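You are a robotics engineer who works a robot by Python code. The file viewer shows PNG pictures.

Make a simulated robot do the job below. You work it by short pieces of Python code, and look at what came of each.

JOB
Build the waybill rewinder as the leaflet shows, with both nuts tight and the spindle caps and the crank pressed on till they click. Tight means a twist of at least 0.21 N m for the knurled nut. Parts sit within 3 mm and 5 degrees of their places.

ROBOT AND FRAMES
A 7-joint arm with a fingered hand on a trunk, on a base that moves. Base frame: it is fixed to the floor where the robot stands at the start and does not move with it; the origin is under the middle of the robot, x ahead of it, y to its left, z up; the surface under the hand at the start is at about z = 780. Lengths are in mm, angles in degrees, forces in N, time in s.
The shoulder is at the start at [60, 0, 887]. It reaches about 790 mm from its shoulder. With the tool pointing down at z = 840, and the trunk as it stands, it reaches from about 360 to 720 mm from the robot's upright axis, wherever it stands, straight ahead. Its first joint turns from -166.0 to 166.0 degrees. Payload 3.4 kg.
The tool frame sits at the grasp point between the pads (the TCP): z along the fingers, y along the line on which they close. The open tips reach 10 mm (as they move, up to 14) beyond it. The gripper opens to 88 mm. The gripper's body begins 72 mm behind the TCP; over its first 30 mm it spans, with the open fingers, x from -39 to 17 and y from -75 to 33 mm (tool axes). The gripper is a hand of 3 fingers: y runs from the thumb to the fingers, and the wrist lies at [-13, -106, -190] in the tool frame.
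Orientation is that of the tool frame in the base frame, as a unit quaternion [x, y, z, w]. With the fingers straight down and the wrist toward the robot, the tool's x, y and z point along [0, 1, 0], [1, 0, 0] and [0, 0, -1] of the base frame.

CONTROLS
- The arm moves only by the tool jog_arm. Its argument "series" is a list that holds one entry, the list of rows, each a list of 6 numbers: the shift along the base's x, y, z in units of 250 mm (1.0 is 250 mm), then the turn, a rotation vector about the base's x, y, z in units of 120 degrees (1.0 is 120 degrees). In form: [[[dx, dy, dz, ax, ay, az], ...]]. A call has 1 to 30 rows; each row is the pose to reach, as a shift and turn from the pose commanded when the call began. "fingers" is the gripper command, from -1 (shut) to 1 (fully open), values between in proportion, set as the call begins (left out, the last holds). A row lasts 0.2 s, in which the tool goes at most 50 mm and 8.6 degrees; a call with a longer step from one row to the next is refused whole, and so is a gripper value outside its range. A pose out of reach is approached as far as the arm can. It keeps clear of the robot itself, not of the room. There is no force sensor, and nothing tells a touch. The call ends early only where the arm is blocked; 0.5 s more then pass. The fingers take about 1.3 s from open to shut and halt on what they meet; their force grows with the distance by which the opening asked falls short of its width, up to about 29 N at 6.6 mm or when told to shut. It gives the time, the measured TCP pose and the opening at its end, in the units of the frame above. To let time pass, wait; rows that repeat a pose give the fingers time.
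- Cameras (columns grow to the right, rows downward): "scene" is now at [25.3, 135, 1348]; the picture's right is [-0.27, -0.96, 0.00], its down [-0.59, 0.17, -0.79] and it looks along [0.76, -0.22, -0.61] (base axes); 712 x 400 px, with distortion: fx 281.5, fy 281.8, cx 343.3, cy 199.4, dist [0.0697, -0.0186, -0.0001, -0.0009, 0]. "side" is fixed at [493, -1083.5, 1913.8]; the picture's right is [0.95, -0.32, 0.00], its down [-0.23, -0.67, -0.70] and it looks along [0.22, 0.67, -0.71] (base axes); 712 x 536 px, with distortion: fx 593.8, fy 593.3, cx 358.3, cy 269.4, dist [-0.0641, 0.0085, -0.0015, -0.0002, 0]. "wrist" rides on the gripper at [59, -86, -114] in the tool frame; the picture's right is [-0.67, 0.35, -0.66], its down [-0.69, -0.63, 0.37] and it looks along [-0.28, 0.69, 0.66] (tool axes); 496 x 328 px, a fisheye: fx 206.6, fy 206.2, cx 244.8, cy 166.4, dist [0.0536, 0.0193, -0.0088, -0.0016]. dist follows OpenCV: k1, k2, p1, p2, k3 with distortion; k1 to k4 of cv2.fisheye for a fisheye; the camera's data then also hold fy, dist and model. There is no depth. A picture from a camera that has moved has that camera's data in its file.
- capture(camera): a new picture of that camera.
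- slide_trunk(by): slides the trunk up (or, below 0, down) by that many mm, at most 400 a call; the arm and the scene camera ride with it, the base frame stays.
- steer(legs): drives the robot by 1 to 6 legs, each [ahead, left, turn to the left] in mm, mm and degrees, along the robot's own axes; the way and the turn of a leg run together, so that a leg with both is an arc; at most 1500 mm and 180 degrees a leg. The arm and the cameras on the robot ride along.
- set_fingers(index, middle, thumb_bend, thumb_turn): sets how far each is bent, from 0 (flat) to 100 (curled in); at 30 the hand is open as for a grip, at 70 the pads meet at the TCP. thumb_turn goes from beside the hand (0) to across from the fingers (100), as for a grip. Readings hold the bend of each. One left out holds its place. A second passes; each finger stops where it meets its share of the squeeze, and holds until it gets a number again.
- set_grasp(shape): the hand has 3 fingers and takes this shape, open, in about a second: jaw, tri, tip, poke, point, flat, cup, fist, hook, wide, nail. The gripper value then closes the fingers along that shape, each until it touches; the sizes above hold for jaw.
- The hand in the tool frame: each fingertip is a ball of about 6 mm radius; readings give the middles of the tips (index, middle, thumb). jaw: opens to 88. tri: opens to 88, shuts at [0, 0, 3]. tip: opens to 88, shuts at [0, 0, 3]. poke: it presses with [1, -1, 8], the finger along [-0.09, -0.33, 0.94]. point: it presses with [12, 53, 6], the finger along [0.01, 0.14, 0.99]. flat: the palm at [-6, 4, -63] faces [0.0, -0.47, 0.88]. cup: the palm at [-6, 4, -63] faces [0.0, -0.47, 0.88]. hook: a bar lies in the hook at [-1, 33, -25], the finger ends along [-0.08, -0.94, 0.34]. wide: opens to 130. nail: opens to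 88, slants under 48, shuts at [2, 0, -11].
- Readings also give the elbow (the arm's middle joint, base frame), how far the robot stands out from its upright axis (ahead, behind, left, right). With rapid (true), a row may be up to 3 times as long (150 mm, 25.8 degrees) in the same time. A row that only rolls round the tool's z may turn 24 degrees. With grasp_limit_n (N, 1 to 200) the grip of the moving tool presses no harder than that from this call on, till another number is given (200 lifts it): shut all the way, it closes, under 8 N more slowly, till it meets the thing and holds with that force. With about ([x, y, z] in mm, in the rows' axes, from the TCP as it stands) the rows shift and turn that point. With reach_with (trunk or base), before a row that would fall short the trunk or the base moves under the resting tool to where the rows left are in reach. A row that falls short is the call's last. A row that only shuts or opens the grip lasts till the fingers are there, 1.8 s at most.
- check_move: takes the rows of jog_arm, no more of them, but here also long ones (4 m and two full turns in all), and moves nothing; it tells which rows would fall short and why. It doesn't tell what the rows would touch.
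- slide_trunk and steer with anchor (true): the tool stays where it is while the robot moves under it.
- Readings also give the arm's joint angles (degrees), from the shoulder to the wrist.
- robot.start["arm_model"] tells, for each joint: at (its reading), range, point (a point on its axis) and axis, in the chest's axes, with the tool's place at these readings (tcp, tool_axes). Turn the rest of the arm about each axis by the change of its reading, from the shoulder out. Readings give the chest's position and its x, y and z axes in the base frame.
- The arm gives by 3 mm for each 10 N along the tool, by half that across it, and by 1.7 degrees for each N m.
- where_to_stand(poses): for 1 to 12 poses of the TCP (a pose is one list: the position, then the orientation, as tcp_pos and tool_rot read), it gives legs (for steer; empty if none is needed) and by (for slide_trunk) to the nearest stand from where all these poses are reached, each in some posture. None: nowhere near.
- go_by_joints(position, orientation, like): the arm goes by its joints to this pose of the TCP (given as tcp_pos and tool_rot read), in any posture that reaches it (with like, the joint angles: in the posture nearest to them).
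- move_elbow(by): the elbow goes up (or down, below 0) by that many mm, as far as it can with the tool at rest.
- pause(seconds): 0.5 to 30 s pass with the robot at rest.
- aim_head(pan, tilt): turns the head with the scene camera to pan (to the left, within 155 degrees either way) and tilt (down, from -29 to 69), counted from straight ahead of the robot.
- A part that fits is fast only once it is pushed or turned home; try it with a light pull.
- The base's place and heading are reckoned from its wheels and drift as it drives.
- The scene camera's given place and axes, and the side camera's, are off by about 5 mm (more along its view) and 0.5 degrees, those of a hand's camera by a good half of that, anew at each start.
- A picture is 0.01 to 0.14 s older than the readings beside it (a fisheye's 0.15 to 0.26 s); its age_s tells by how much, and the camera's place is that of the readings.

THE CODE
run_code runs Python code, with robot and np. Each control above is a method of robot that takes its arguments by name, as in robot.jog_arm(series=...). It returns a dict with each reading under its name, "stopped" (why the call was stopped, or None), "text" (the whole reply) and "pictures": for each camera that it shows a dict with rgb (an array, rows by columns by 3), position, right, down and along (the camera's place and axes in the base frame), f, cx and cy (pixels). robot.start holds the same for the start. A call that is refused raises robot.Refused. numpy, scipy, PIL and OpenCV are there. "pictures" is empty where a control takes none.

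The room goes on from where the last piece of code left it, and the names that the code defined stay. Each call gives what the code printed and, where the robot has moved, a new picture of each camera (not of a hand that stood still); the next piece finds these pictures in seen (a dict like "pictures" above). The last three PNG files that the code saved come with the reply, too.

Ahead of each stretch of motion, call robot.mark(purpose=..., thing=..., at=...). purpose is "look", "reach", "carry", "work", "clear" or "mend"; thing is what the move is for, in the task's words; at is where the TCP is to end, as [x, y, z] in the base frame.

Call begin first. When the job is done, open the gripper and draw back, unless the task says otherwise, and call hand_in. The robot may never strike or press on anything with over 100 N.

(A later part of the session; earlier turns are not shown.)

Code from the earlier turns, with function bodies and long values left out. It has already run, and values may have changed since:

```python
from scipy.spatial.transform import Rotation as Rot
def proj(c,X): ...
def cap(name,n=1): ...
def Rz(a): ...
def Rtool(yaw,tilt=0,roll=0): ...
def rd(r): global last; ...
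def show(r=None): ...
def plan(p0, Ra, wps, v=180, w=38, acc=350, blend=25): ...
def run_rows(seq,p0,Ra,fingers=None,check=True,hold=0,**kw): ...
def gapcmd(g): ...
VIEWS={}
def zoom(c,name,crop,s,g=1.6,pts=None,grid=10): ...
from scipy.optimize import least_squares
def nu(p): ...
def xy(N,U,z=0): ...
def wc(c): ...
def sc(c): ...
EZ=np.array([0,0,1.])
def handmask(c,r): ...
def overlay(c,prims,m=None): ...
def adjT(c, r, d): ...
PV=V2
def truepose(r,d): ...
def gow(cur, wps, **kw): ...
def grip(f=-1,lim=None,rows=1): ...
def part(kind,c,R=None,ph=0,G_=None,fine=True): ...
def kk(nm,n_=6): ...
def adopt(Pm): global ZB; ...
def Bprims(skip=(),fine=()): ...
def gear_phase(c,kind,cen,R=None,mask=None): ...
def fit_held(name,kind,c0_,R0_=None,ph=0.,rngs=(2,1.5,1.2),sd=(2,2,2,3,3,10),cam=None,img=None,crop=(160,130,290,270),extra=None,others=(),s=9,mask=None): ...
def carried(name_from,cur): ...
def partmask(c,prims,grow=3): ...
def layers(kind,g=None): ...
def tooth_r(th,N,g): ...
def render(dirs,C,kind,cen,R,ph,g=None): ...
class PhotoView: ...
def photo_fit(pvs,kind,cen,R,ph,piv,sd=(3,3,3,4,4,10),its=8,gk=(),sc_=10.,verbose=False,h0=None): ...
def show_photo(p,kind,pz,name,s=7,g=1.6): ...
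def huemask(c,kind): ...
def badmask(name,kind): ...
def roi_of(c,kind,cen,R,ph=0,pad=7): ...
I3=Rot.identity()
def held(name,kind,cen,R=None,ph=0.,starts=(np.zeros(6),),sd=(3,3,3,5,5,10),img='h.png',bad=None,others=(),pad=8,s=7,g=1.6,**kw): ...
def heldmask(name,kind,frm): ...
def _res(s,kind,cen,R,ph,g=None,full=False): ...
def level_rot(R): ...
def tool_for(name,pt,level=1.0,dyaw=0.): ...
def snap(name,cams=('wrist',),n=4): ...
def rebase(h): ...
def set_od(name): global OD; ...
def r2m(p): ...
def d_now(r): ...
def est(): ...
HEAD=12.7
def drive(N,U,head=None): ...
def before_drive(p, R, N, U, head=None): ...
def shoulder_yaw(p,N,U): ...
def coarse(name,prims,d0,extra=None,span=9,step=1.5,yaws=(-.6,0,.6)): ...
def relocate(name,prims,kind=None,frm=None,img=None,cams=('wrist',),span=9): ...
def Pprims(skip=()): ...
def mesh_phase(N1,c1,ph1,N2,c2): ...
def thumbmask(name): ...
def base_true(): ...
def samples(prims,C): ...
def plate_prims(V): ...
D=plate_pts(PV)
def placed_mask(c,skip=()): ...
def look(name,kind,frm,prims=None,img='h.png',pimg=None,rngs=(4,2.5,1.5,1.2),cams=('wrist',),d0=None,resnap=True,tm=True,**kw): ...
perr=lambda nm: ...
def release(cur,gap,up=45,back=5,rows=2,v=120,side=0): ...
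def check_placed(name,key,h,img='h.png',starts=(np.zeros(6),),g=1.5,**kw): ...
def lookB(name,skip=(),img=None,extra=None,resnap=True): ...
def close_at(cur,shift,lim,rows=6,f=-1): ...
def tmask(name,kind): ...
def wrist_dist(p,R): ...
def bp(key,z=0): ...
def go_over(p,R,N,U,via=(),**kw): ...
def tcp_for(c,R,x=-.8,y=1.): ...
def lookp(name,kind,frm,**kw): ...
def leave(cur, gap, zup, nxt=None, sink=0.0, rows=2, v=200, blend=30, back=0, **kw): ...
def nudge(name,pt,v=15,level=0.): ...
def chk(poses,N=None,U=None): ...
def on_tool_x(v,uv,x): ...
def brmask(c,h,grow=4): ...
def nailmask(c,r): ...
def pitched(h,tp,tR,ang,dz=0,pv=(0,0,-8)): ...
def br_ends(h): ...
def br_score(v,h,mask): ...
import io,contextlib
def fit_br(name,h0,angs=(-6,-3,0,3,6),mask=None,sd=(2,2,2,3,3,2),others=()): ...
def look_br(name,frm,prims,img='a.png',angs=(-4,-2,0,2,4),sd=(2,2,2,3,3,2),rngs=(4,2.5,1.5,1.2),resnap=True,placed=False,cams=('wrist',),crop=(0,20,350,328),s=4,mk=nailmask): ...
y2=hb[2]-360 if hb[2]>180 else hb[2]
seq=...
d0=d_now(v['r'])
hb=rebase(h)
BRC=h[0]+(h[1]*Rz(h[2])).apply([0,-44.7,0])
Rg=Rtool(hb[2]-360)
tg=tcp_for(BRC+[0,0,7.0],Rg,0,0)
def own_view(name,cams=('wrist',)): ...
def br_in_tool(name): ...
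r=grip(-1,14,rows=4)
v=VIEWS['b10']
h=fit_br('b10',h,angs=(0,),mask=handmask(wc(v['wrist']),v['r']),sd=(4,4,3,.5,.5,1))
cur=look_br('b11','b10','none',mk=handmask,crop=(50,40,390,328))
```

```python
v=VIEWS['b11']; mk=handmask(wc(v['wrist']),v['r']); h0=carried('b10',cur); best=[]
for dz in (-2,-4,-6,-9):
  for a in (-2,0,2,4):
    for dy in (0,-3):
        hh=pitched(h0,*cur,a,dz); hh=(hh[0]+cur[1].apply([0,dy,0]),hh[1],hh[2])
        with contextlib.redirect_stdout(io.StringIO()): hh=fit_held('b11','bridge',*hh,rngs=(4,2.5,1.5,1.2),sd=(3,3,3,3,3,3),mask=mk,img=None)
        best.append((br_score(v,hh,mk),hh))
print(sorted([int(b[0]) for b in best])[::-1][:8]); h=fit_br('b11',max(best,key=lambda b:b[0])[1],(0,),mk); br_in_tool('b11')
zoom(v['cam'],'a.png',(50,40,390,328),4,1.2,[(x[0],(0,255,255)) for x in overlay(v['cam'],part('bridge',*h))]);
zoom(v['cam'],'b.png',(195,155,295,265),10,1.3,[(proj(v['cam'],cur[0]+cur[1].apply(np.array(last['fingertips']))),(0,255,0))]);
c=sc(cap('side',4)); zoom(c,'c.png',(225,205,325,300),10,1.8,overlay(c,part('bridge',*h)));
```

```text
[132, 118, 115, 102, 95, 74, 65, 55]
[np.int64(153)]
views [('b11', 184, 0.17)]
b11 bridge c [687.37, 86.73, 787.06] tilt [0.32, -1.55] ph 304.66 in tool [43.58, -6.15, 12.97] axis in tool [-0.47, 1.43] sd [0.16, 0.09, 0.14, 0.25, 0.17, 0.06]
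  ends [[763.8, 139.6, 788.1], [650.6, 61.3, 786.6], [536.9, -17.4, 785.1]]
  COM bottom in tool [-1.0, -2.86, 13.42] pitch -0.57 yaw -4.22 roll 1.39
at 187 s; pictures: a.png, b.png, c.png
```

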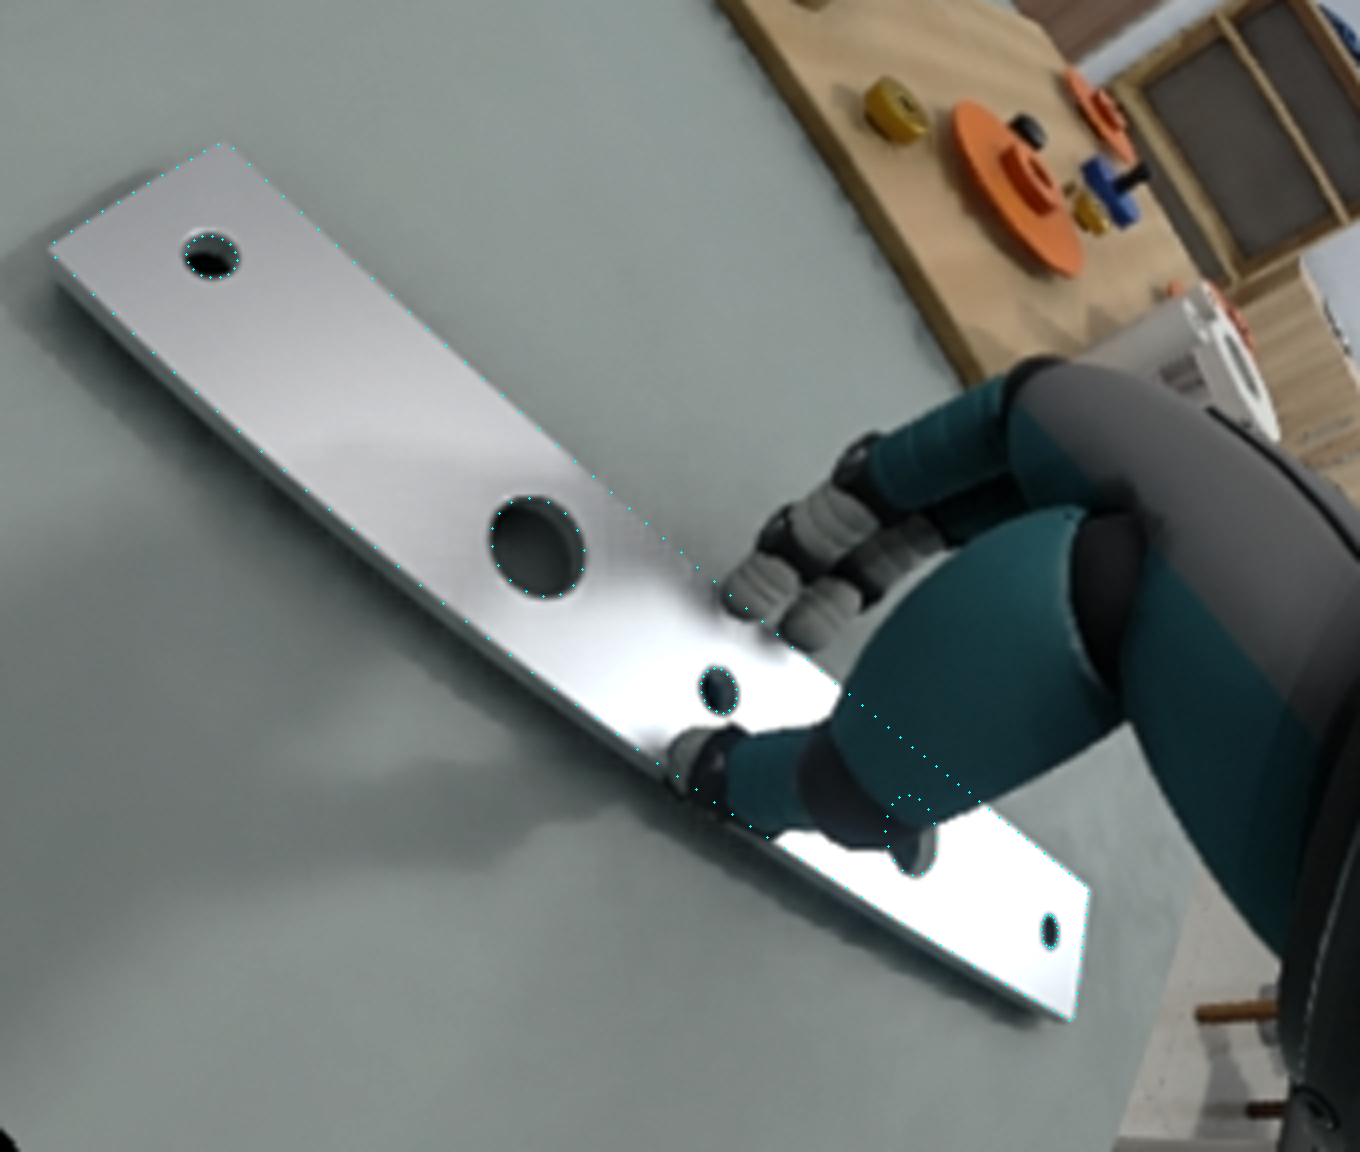

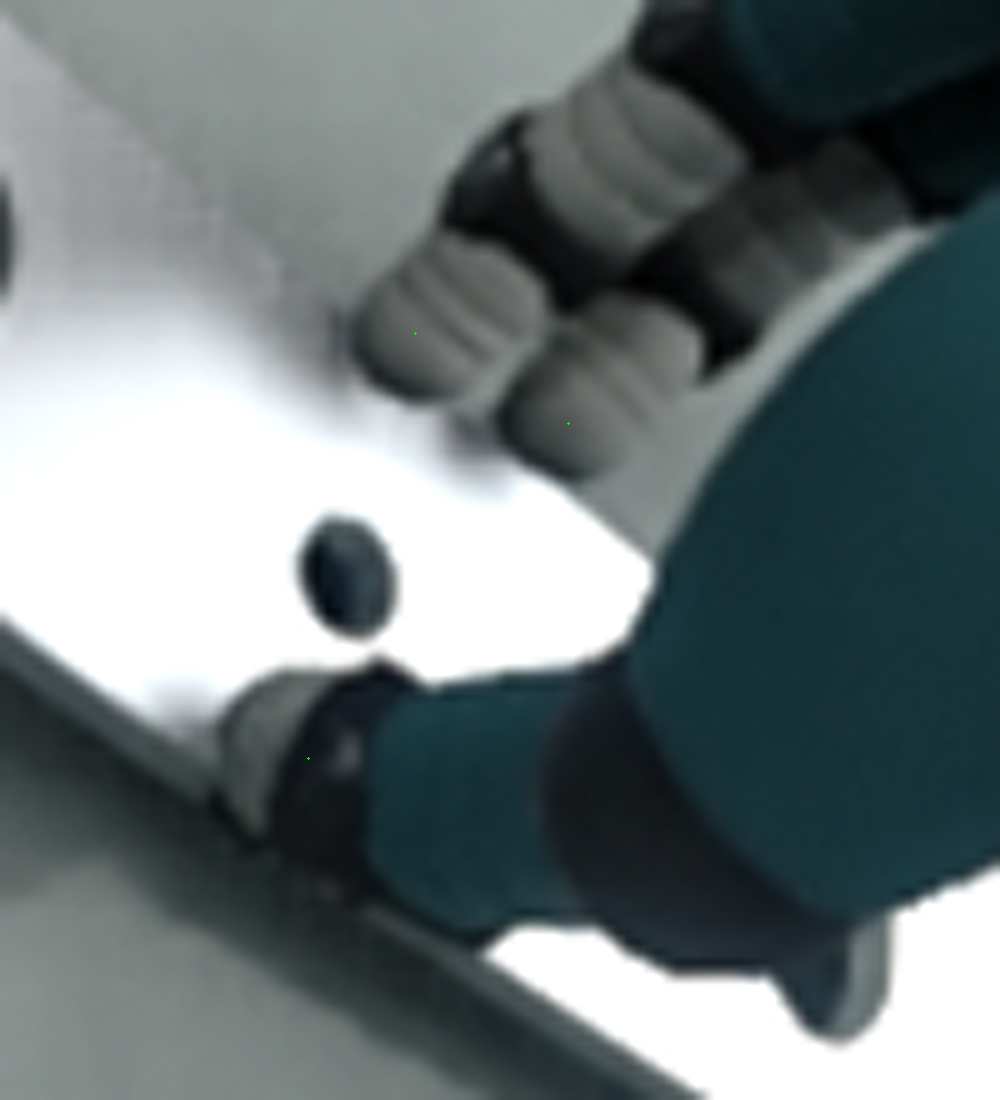

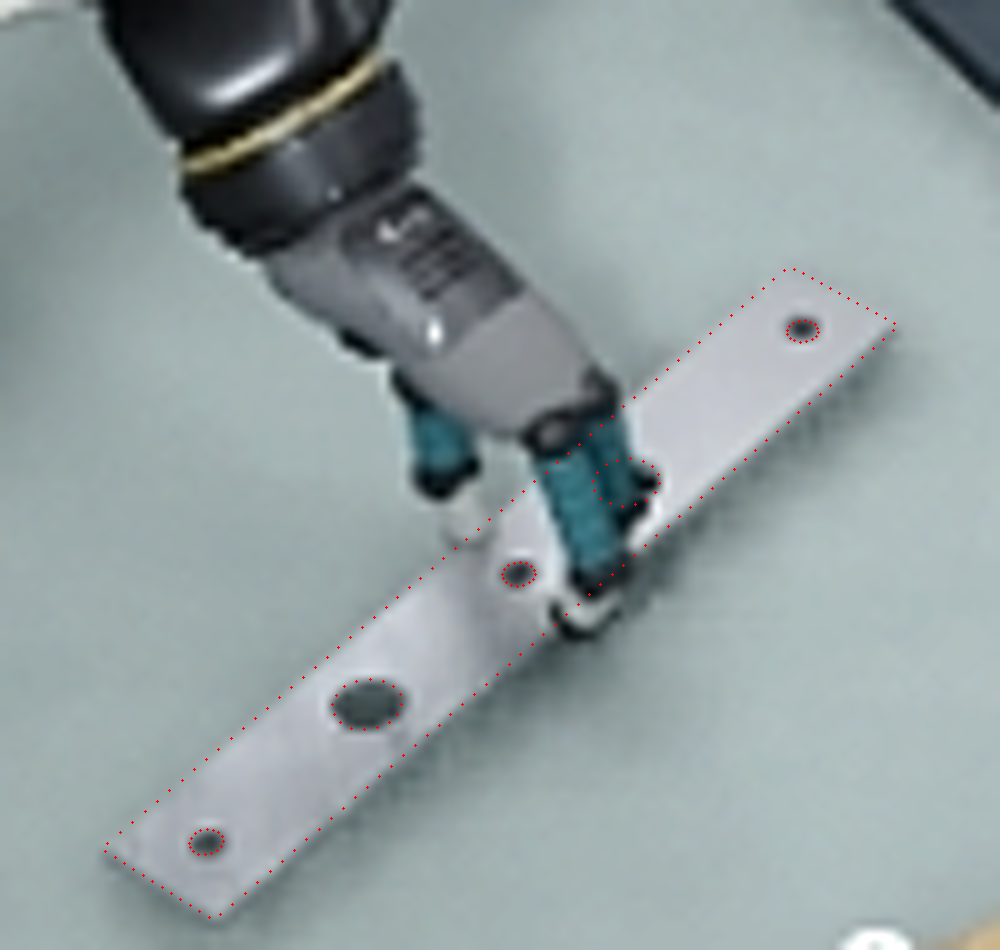

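```python
robot.mark(purpose='mend',thing='bridge',at=(cur[0]+Rz(PV['yaw']).apply([105,0,0])).round().tolist())
bdir=Rz(PV['yaw']).apply([1,0,0])
gow(cur,[(cur[0]+[0,0,9.5]+8*bdir,None),(cur[0]+[0,0,9.5]+105*bdir,None)],v=80,acc=150,blend=5,hold=1); print(last['fingertips'],last['bend'])
cur=look_br('b12','b11',None,mk=handmask,placed=True,angs=(-2,0,2)); br_in_tool('b12')
```

```text
rows 10 t 189.7 tcp [747.3, 93.2, 809.7] moved-asked [-0.5  0.9  0. ] gap 24.5 q [-5.4, 60.1, 35.1, 73.5, 111.2, -79.1, -48.9]
[[6.8, 15.0, 2.8], [-9.3, 19.4, 2.8], [-0.9, -20.7, 1.9]] [61.0, 58.0, 60.0, 100.0]
b12 d [4.26, -7.56, -1.32, 0.07, 0.02, -0.8] sd [0.65, 0.79, 0.75, 0.12, 0.11, 0.1] n 53 rms 0.07 true [752.05, 85.88, 809.2]
[np.int64(163), np.int64(163), np.int64(163)]
views [('b12', 185, 0.25)]
b12 bridge c [786.27, 113.89, 796.79] tilt [0.1, -1.75] ph 305.35 in tool [43.67, -6.93, 12.4] axis in tool [-0.82, 1.51] sd [0.15, 0.09, 0.13, 0.26, 0.16, 0.06]
  ends [[862.3, 167.5, 798.3], [749.7, 88.1, 796.1], [636.7, 8.5, 793.8]]
  COM bottom in tool [-0.85, -3.1, 13.13] pitch -0.95 yaw -4.91 roll 1.43
at 190 s; pictures: scene, wrist, side, a.png
```

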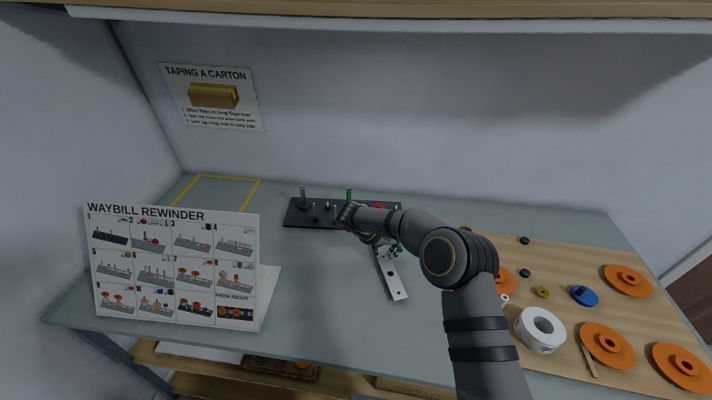

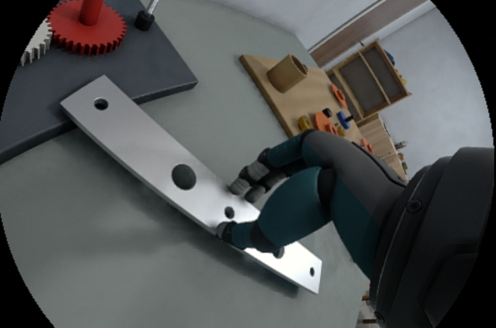

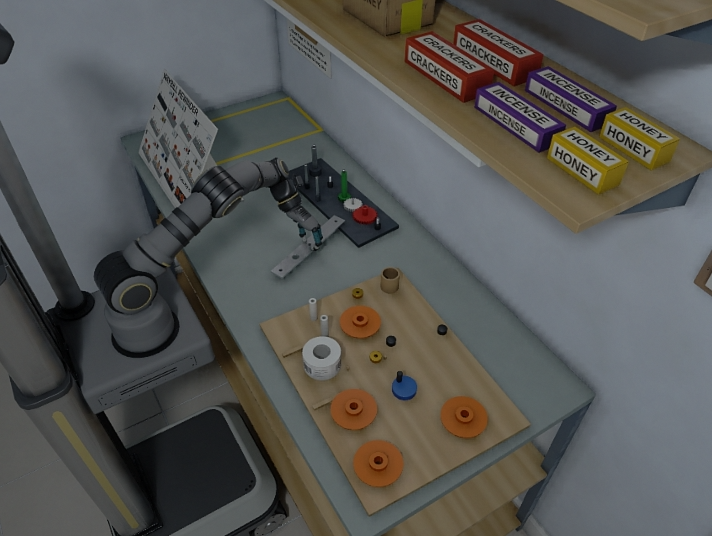

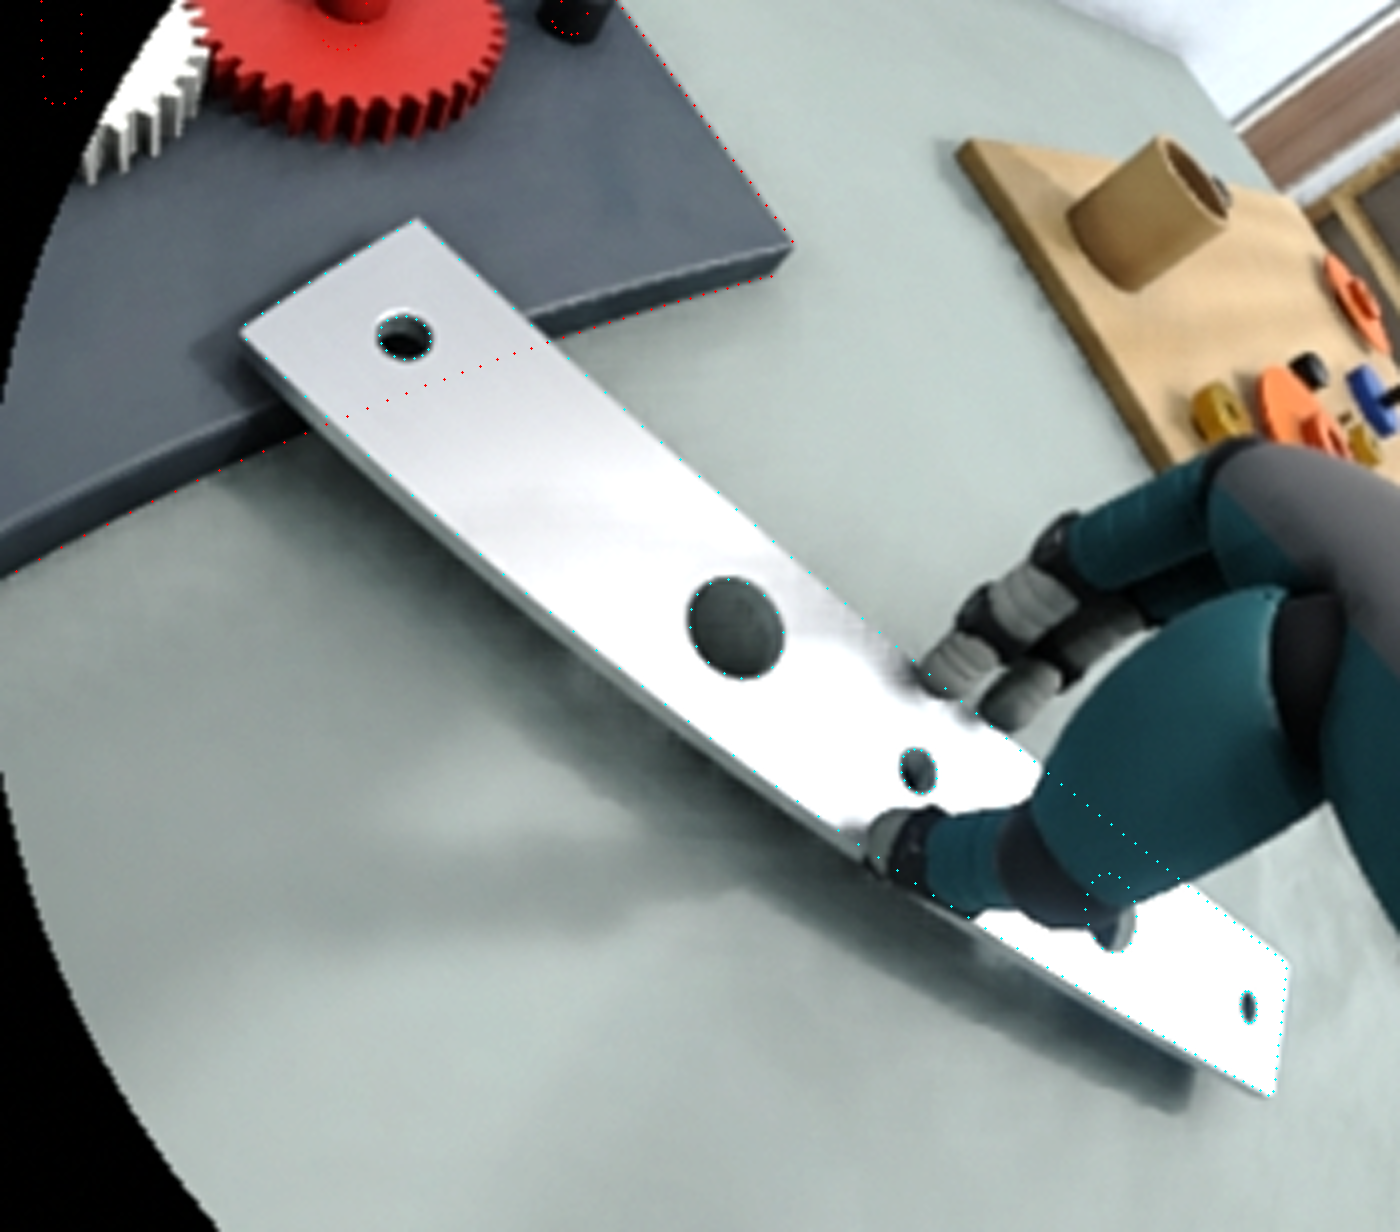

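```python
v=VIEWS['b12']; h=v['held']; Q=h[1]*Rz(h[2]); com=h[0]+Q.apply([0,-44.7,0]); bax=Q.apply([1,0,0]); aax=Q.apply([0,1,0])
Pq=Rot.from_rotvec(bax*np.radians(2.73-np.degrees(aax[2]))); print(Pq.apply(aax))
com2=np.r_[com[:2],789.0]; p1=com2+Pq.apply(cur[0]-com); R1=Pq*cur[1]
gow(cur,[(p1,R1)],v=20,hold=1)
# hand square to the bar, bar's underside 4.7 mm beyond the TCP
a2=Pq.apply(aax); b2=np.cross(a2,EZ); b2/=np.linalg.norm(b2); R2=Rot.from_matrix(np.c_[a2,b2,np.cross(a2,b2)]); p2=com2-R2.apply([0,-.6,4.9]); print(p2-p1,np.degrees((R2*R1.inv()).as_rotvec()))
run_rows([(p1,R1)]*3+plan(p1,R1,[(p2,R2)],v=20),p1,R1,fingers=gapcmd(48),hold=1); show(); print(last['fingertips'])
v['inhand']=(R2.inv().apply(com2+44.7*a2-p2),R2.inv()*Pq*h[1],h[2])
cur=look_br('b13','b12',None,mk=handmask,placed=True,angs=(-1,0,1)); br_in_tool('b13')
```

```text
[0.8 0.6 0. ]
rows 3 t 190.7 tcp [748.1, 93.6, 803.4] moved-asked [1.1 0.6 0.8] gap 24.5 q [-5.2, 60.1, 34.6, 75.3, 110.1, -76.9, -46.2]
[-1.8  1.9 -8.2] [ 0.3 -0.9  4.9]
t 193.3 tcp [745.8, 95.6, 794.2] rot [0.951, 0.309, 0.024, -0.007] gap 47.2 bend [48.0, 48.0, 50.0, 100.0] 
  q [-4.6, 58.8, 34.3, 79.9, 107.0, -72.6, -45.8] base [245.6, -163.6, 13.4] chest [246.4, -160.8, 1039.6] stopped None
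[[4.9, 30.4, 2.7], [-8.8, 29.9, 3.3], [-0.4, -31.0, 1.9]]
b13 d [7.79, -6.81, -1.51, 0.05, 0.02, -0.77] sd [0.87, 0.98, 0.82, 0.12, 0.11, 0.11] n 53 rms 0.07 true [752.56, 88.33, 793.17]
[np.int64(167), np.int64(167), np.int64(167)]
views [('b13', 187, 0.26)]
b13 bridge c [790.05, 113.35, 789.64] tilt [-2.63, -1.67] ph 305.33 in tool [44.83, 1.13, 5.71] axis in tool [-0.35, -0.11] sd [0.16, 0.1, 0.12, 0.23, 0.15, 0.07]
  ends [[865.9, 166.9, 794.7], [753.6, 87.6, 787.2], [640.8, 8.0, 779.7]]
  COM bottom in tool [0.13, 1.17, 5.98] pitch -0.35 yaw -0.05 roll -0.11
at 193 s; pictures: scene, wrist, side, a.png
```

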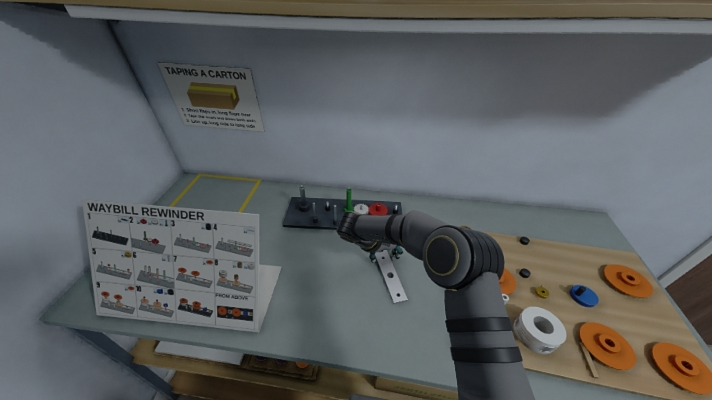

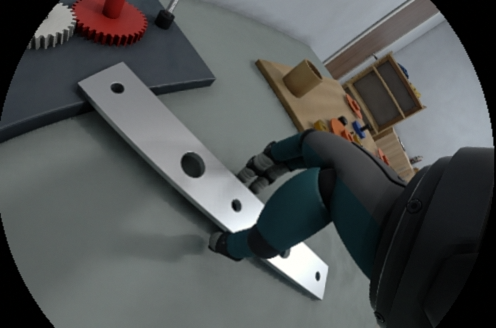

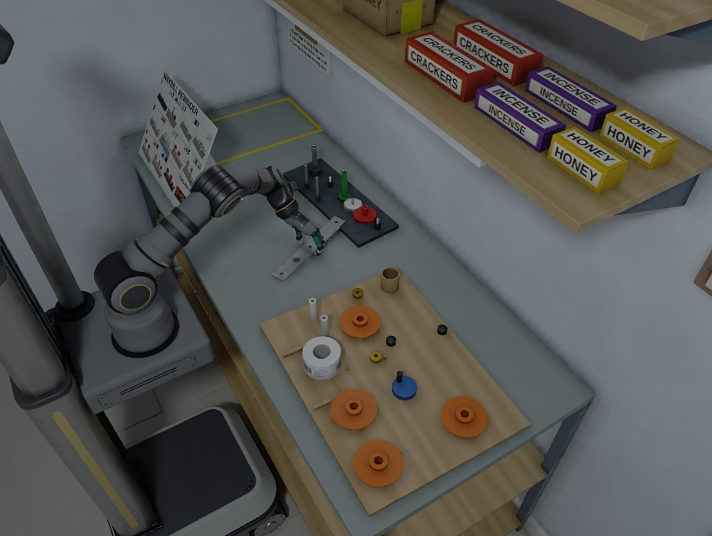

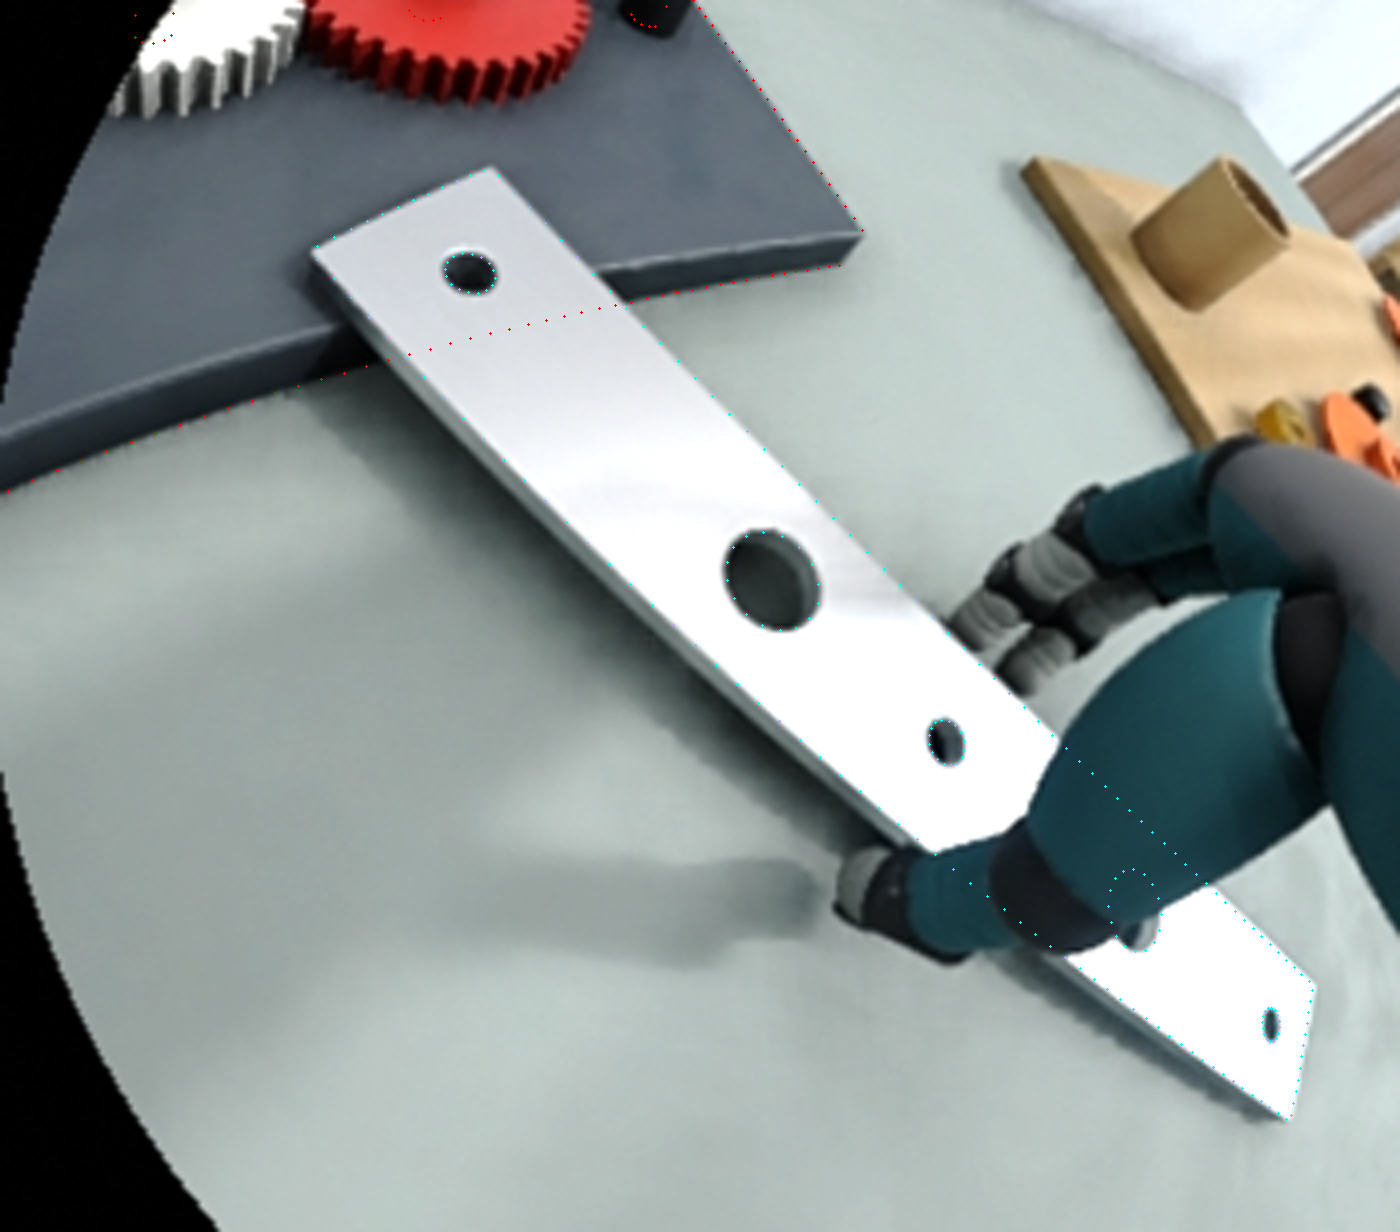

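```python
p1=cur[0]+cur[1].apply([0,2.2,1.7]); gow(cur,[(p1,None)],v=15)
r=grip(-1,10,rows=3)
cur=look_br('b14','b13',None,mk=handmask,placed=True,angs=(-1,0,1),img=None); br_in_tool('b14')
robot.mark(purpose='carry',thing='bridge',at=(D['id_b']+[0,0,19]).round().tolist())
gow(cur,[(cur[0]+[0,0,14],None)],v=30,hold=1); print(last['fingertips'],last['bend'])
cur=look_br('b15','b14',None,mk=handmask,placed=True,angs=(-2,0,2)); br_in_tool('b15')
```

```text
rows 2 t 194.1 tcp [746.8, 92.3, 792.7] moved-asked [-0.3 -1.5  0.2] gap 47.2 q [-4.3, 58.9, 34.2, 80.1, 106.9, -72.3, -45.8]
t 195.5 gap 34.7 tips [[5.0, 23.1, 3.5], [-10.1, 22.9, 2.1], [-0.5, -25.0, 3.0]] tcp [746.9, 92.6, 792.4] None
b14 d [8.12, -8.07, -1.52, 0.05, 0.02, -0.81] sd [0.8, 0.89, 0.75, 0.12, 0.11, 0.11] n 51 rms 0.12 true [753.77, 85.91, 791.16]
[np.int64(165), np.int64(165), np.int64(166)]
views [('b14', 188, 0.24)]
b14 bridge c [790.44, 112.64, 789.46] tilt [-2.6, -1.87] ph 305.67 in tool [45.23, -0.7, 3.96] axis in tool [-0.35, -0.02] sd [0.16, 0.1, 0.12, 0.22, 0.15, 0.07]
  ends [[865.9, 166.7, 794.7], [754.1, 86.7, 787.0], [641.9, 6.3, 779.2]]
  COM bottom in tool [0.54, -0.4, 4.23] pitch -0.35 yaw -0.39 roll -0.02
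rows 3 t 196.5 tcp [747.4, 93.0, 806.4] moved-asked [0.5 0.4 0. ] gap 35.2 q [-3.9, 57.1, 34.9, 80.5, 107.8, -73.2, -46.9]
[[3.5, 23.1, 3.3], [-10.1, 22.9, 2.1], [-0.1, -25.6, 2.9]] [55.0, 55.0, 55.0, 100.0]
b15 d [5.63, -6.25, -1.82, 0.06, -0.01, -0.79] sd [0.49, 0.58, 0.58, 0.11, 0.09, 0.1] n 71 rms 0.1 true [751.94, 87.25, 806.11]
[np.int64(169), np.int64(169), np.int64(105)]
views [('b15', 188, 0.22)]
b15 bridge c [788.33, 113.75, 803.7] tilt [-1.94, -1.41] ph 305.19 in tool [44.84, -0.65, 4.56] axis in tool [0.33, -0.06] sd [0.16, 0.09, 0.12, 0.23, 0.15, 0.07]
  ends [[864.3, 167.2, 807.6], [751.8, 88.0, 801.8], [638.8, 8.5, 796.0]]
  COM bottom in tool [0.15, -0.72, 4.3] pitch 0.33 yaw 0.09 roll -0.06
at 197 s; pictures: scene, wrist, side, a.png
```

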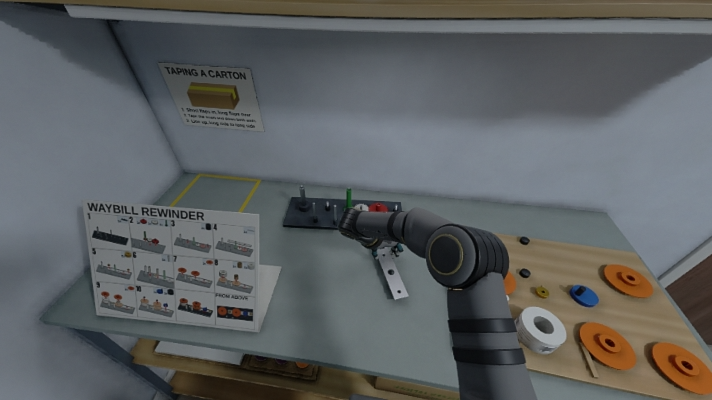

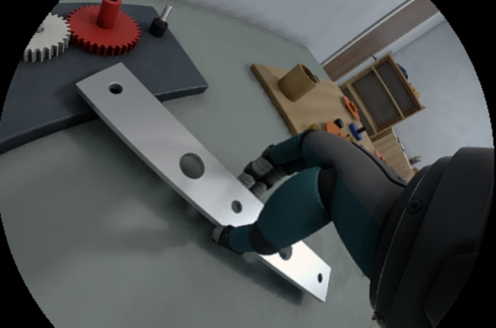

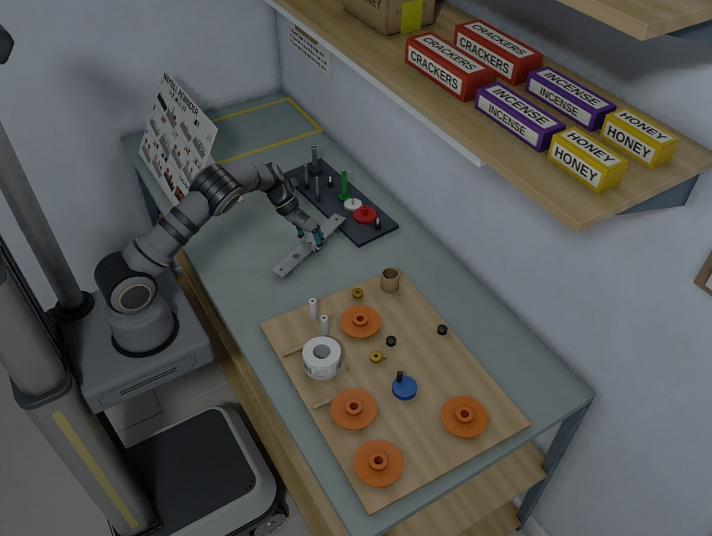

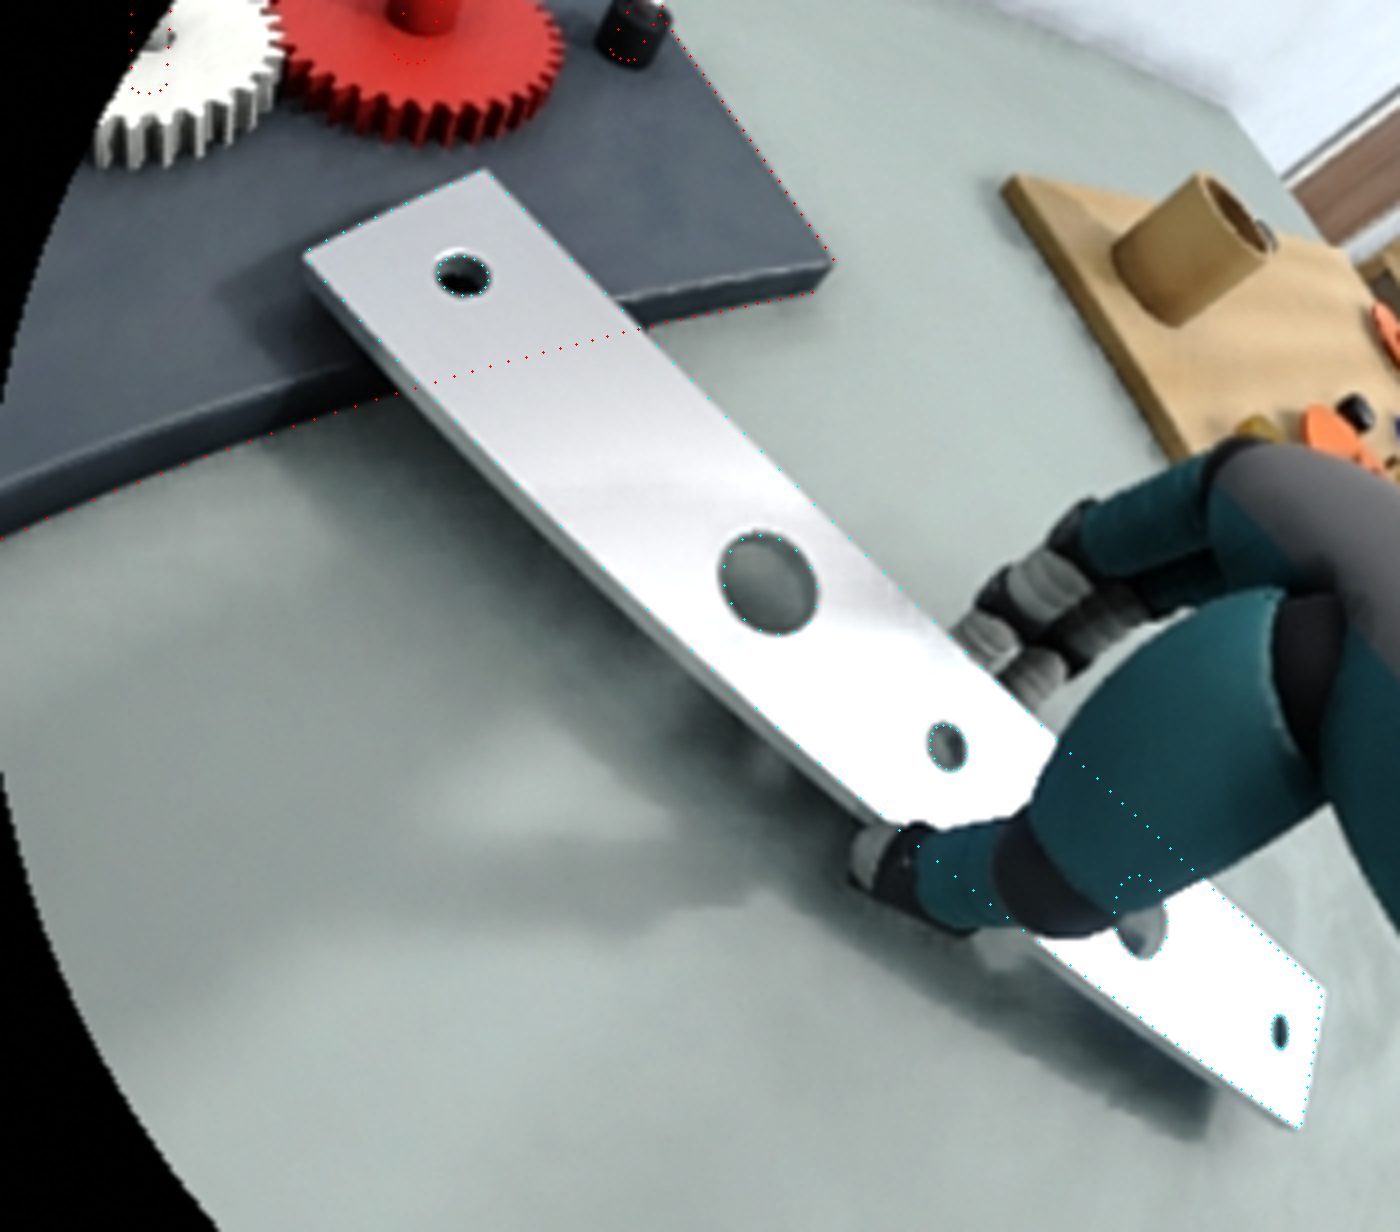

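```python
AM=robot.start['arm_model']; AQ=np.array(AM['at']); APt=np.array(AM['point']); AAx=np.array(AM['axis']); AAx/=np.linalg.norm(AAx,axis=1)[:,None]; ARg=np.array(AM['range'])
def fk(q,links=False):
    R=Rot.identity(); t=np.zeros(3); pts=[]
    for i in range(7):
        pts.append(R.apply(APt[i])+t); Q=Rot.from_rotvec(AAx[i]*np.radians(q[i]-AQ[i])); t=R.apply(APt[i]-Q.apply(APt[i]))+t; R=R*Q
    p=R.apply(AM['tcp'])+t; Rt=R*Rot.from_matrix(np.array(AM['tool_axes']).T)
    return (p,Rt,np.array(pts)) if links else (p,Rt)
def chest_T(N=None,U=None,z=None):
    b,hd=base_true(); z=last['chest position'][2] if z is None else z
    return (np.r_[b[:2],z],Rz(hd)) if N is None else (xy(N,U,z),Rz(HEAD))
def ik(p,R,q0,ch=None,q3=None,wq=.003):
    ch=ch or chest_T(); pl=ch[1].inv().apply(p-ch[0]); Rl=ch[1].inv()*R; q0=np.array(q0,float)
    def f(q):
        a,b=fk(q); return np.r_[a-pl,np.degrees((b*Rl.inv()).as_rotvec())*3,(q-q0)*wq,0 if q3 is None else (q[2]-q3)]
    so=least_squares(f,q0); return so.x,np.abs(so.fun[:6]).max()
q=np.array(last['joint angles']); ch=chest_T(); a,b=fk(q); print(ch[1].apply(a)+ch[0]-cur[0],np.degrees((ch[1]*b*cur[1].inv()).as_rotvec()))
pT=D['id_b']+[0,0,17]
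for U in (-60,10):
  for q3 in (-40,-20,0,20,40):
    qq,e=ik(pT,Rtool(17,1.5),[0,70,q3,40,160,-35,-170],chest_T(214,U),q3); _,_,L=fk(qq,True); print(U,np.round(qq).tolist(),round(e,2),'elbow',np.round(nu(Rz(HEAD).apply(L[3])+chest_T(214,U)[0])).tolist())
for yw in (-55,-40,-20,0,17,30,45):
    print('yaw',yw,[np.round(ik(xy(660,-80,860),Rtool(yw),[0,45,q3,100,100,-50,-40],None,q3)[0][4:]).tolist() for q3 in (0,15,30,40)])
print(chk([(xy(700,-60,860),Rtool(-40)),(xy(760,-60,920),Rtool(17)),(np.r_[pT[:2],915]-xy(214,10)+xy(*nu(base_true()[0])[:2]),Rtool(17,1.5)),(pT-xy(214,10)+xy(*nu(base_true()[0])[:2]),Rtool(17,1.5))]))
```

```text
[ 1.  -0.6  1.4] [ 0. -0. -0.]
-60 [-17.0, 79.0, -40.0, 36.0, 232.0, -36.0, -196.0] 0.0 elbow [530.0, -4.0, 1063.0]
-60 [-12.0, 76.0, -20.0, 36.0, 206.0, -32.0, -189.0] 0.0 elbow [532.0, -20.0, 1072.0]
-60 [-5.0, 75.0, 0.0, 36.0, 179.0, -31.0, -179.0] 0.0 elbow [534.0, -38.0, 1075.0]
-60 [1.0, 76.0, 20.0, 36.0, 152.0, -32.0, -168.0] 0.0 elbow [535.0, -56.0, 1072.0]
-60 [7.0, 79.0, 40.0, 36.0, 126.0, -36.0, -161.0] 0.0 elbow [536.0, -72.0, 1063.0]
10 [-11.0, 78.0, -40.0, 38.0, 240.0, -37.0, -209.0] 0.0 elbow [534.0, 37.0, 1067.0]
10 [-5.0, 75.0, -20.0, 38.0, 215.0, -33.0, -202.0] 0.0 elbow [534.0, 19.0, 1076.0]
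10 [2.0, 74.0, 0.0, 38.0, 188.0, -30.0, -192.0] 0.0 elbow [534.0, -0.0, 1080.0]
10 [9.0, 75.0, 20.0, 38.0, 160.0, -31.0, -181.0] 0.0 elbow [533.0, -20.0, 1076.0]
10 [15.0, 78.0, 40.0, 38.0, 133.0, -34.0, -172.0] 0.0 elbow [532.0, -37.0, 1066.0]
yaw -55 [[138.0, -61.0, -52.0], [130.0, -65.0, -48.0], [123.0, -70.0, -44.0], [117.0, -75.0, -41.0]]
yaw -40 [[130.0, -52.0, -59.0], [123.0, -56.0, -55.0], [116.0, -61.0, -51.0], [112.0, -65.0, -49.0]]
yaw -20 [[118.0, -38.0, -66.0], [113.0, -42.0, -63.0], [107.0, -47.0, -61.0], [103.0, -50.0, -59.0]]
yaw 0 [[105.0, -23.0, -73.0], [100.0, -27.0, -71.0], [97.0, -31.0, -70.0], [94.0, -34.0, -69.0]]
yaw 17 [[89.0, -10.0, -75.0], [87.0, -13.0, -76.0], [86.0, -17.0, -77.0], [84.0, -20.0, -77.0]]
yaw 30 [[-11.0, -2.0, 10.0], [63.0, -3.0, -65.0], [75.0, -7.0, -81.0], [78.0, -10.0, -85.0]]
yaw 45 [[85.0, 12.0, -102.0], [81.0, 9.0, -100.0], [69.0, 5.0, -91.0], [31.0, 2.0, -55.0]]
every row is in reach
fingertips at the last pose, as now bent (base frame): [[977.0, 17.0, 810.0], [981.0, 3.0, 810.0], [932.0, -2.0, 809.0]]
at 197 s; pictures: scene, wrist, side
```

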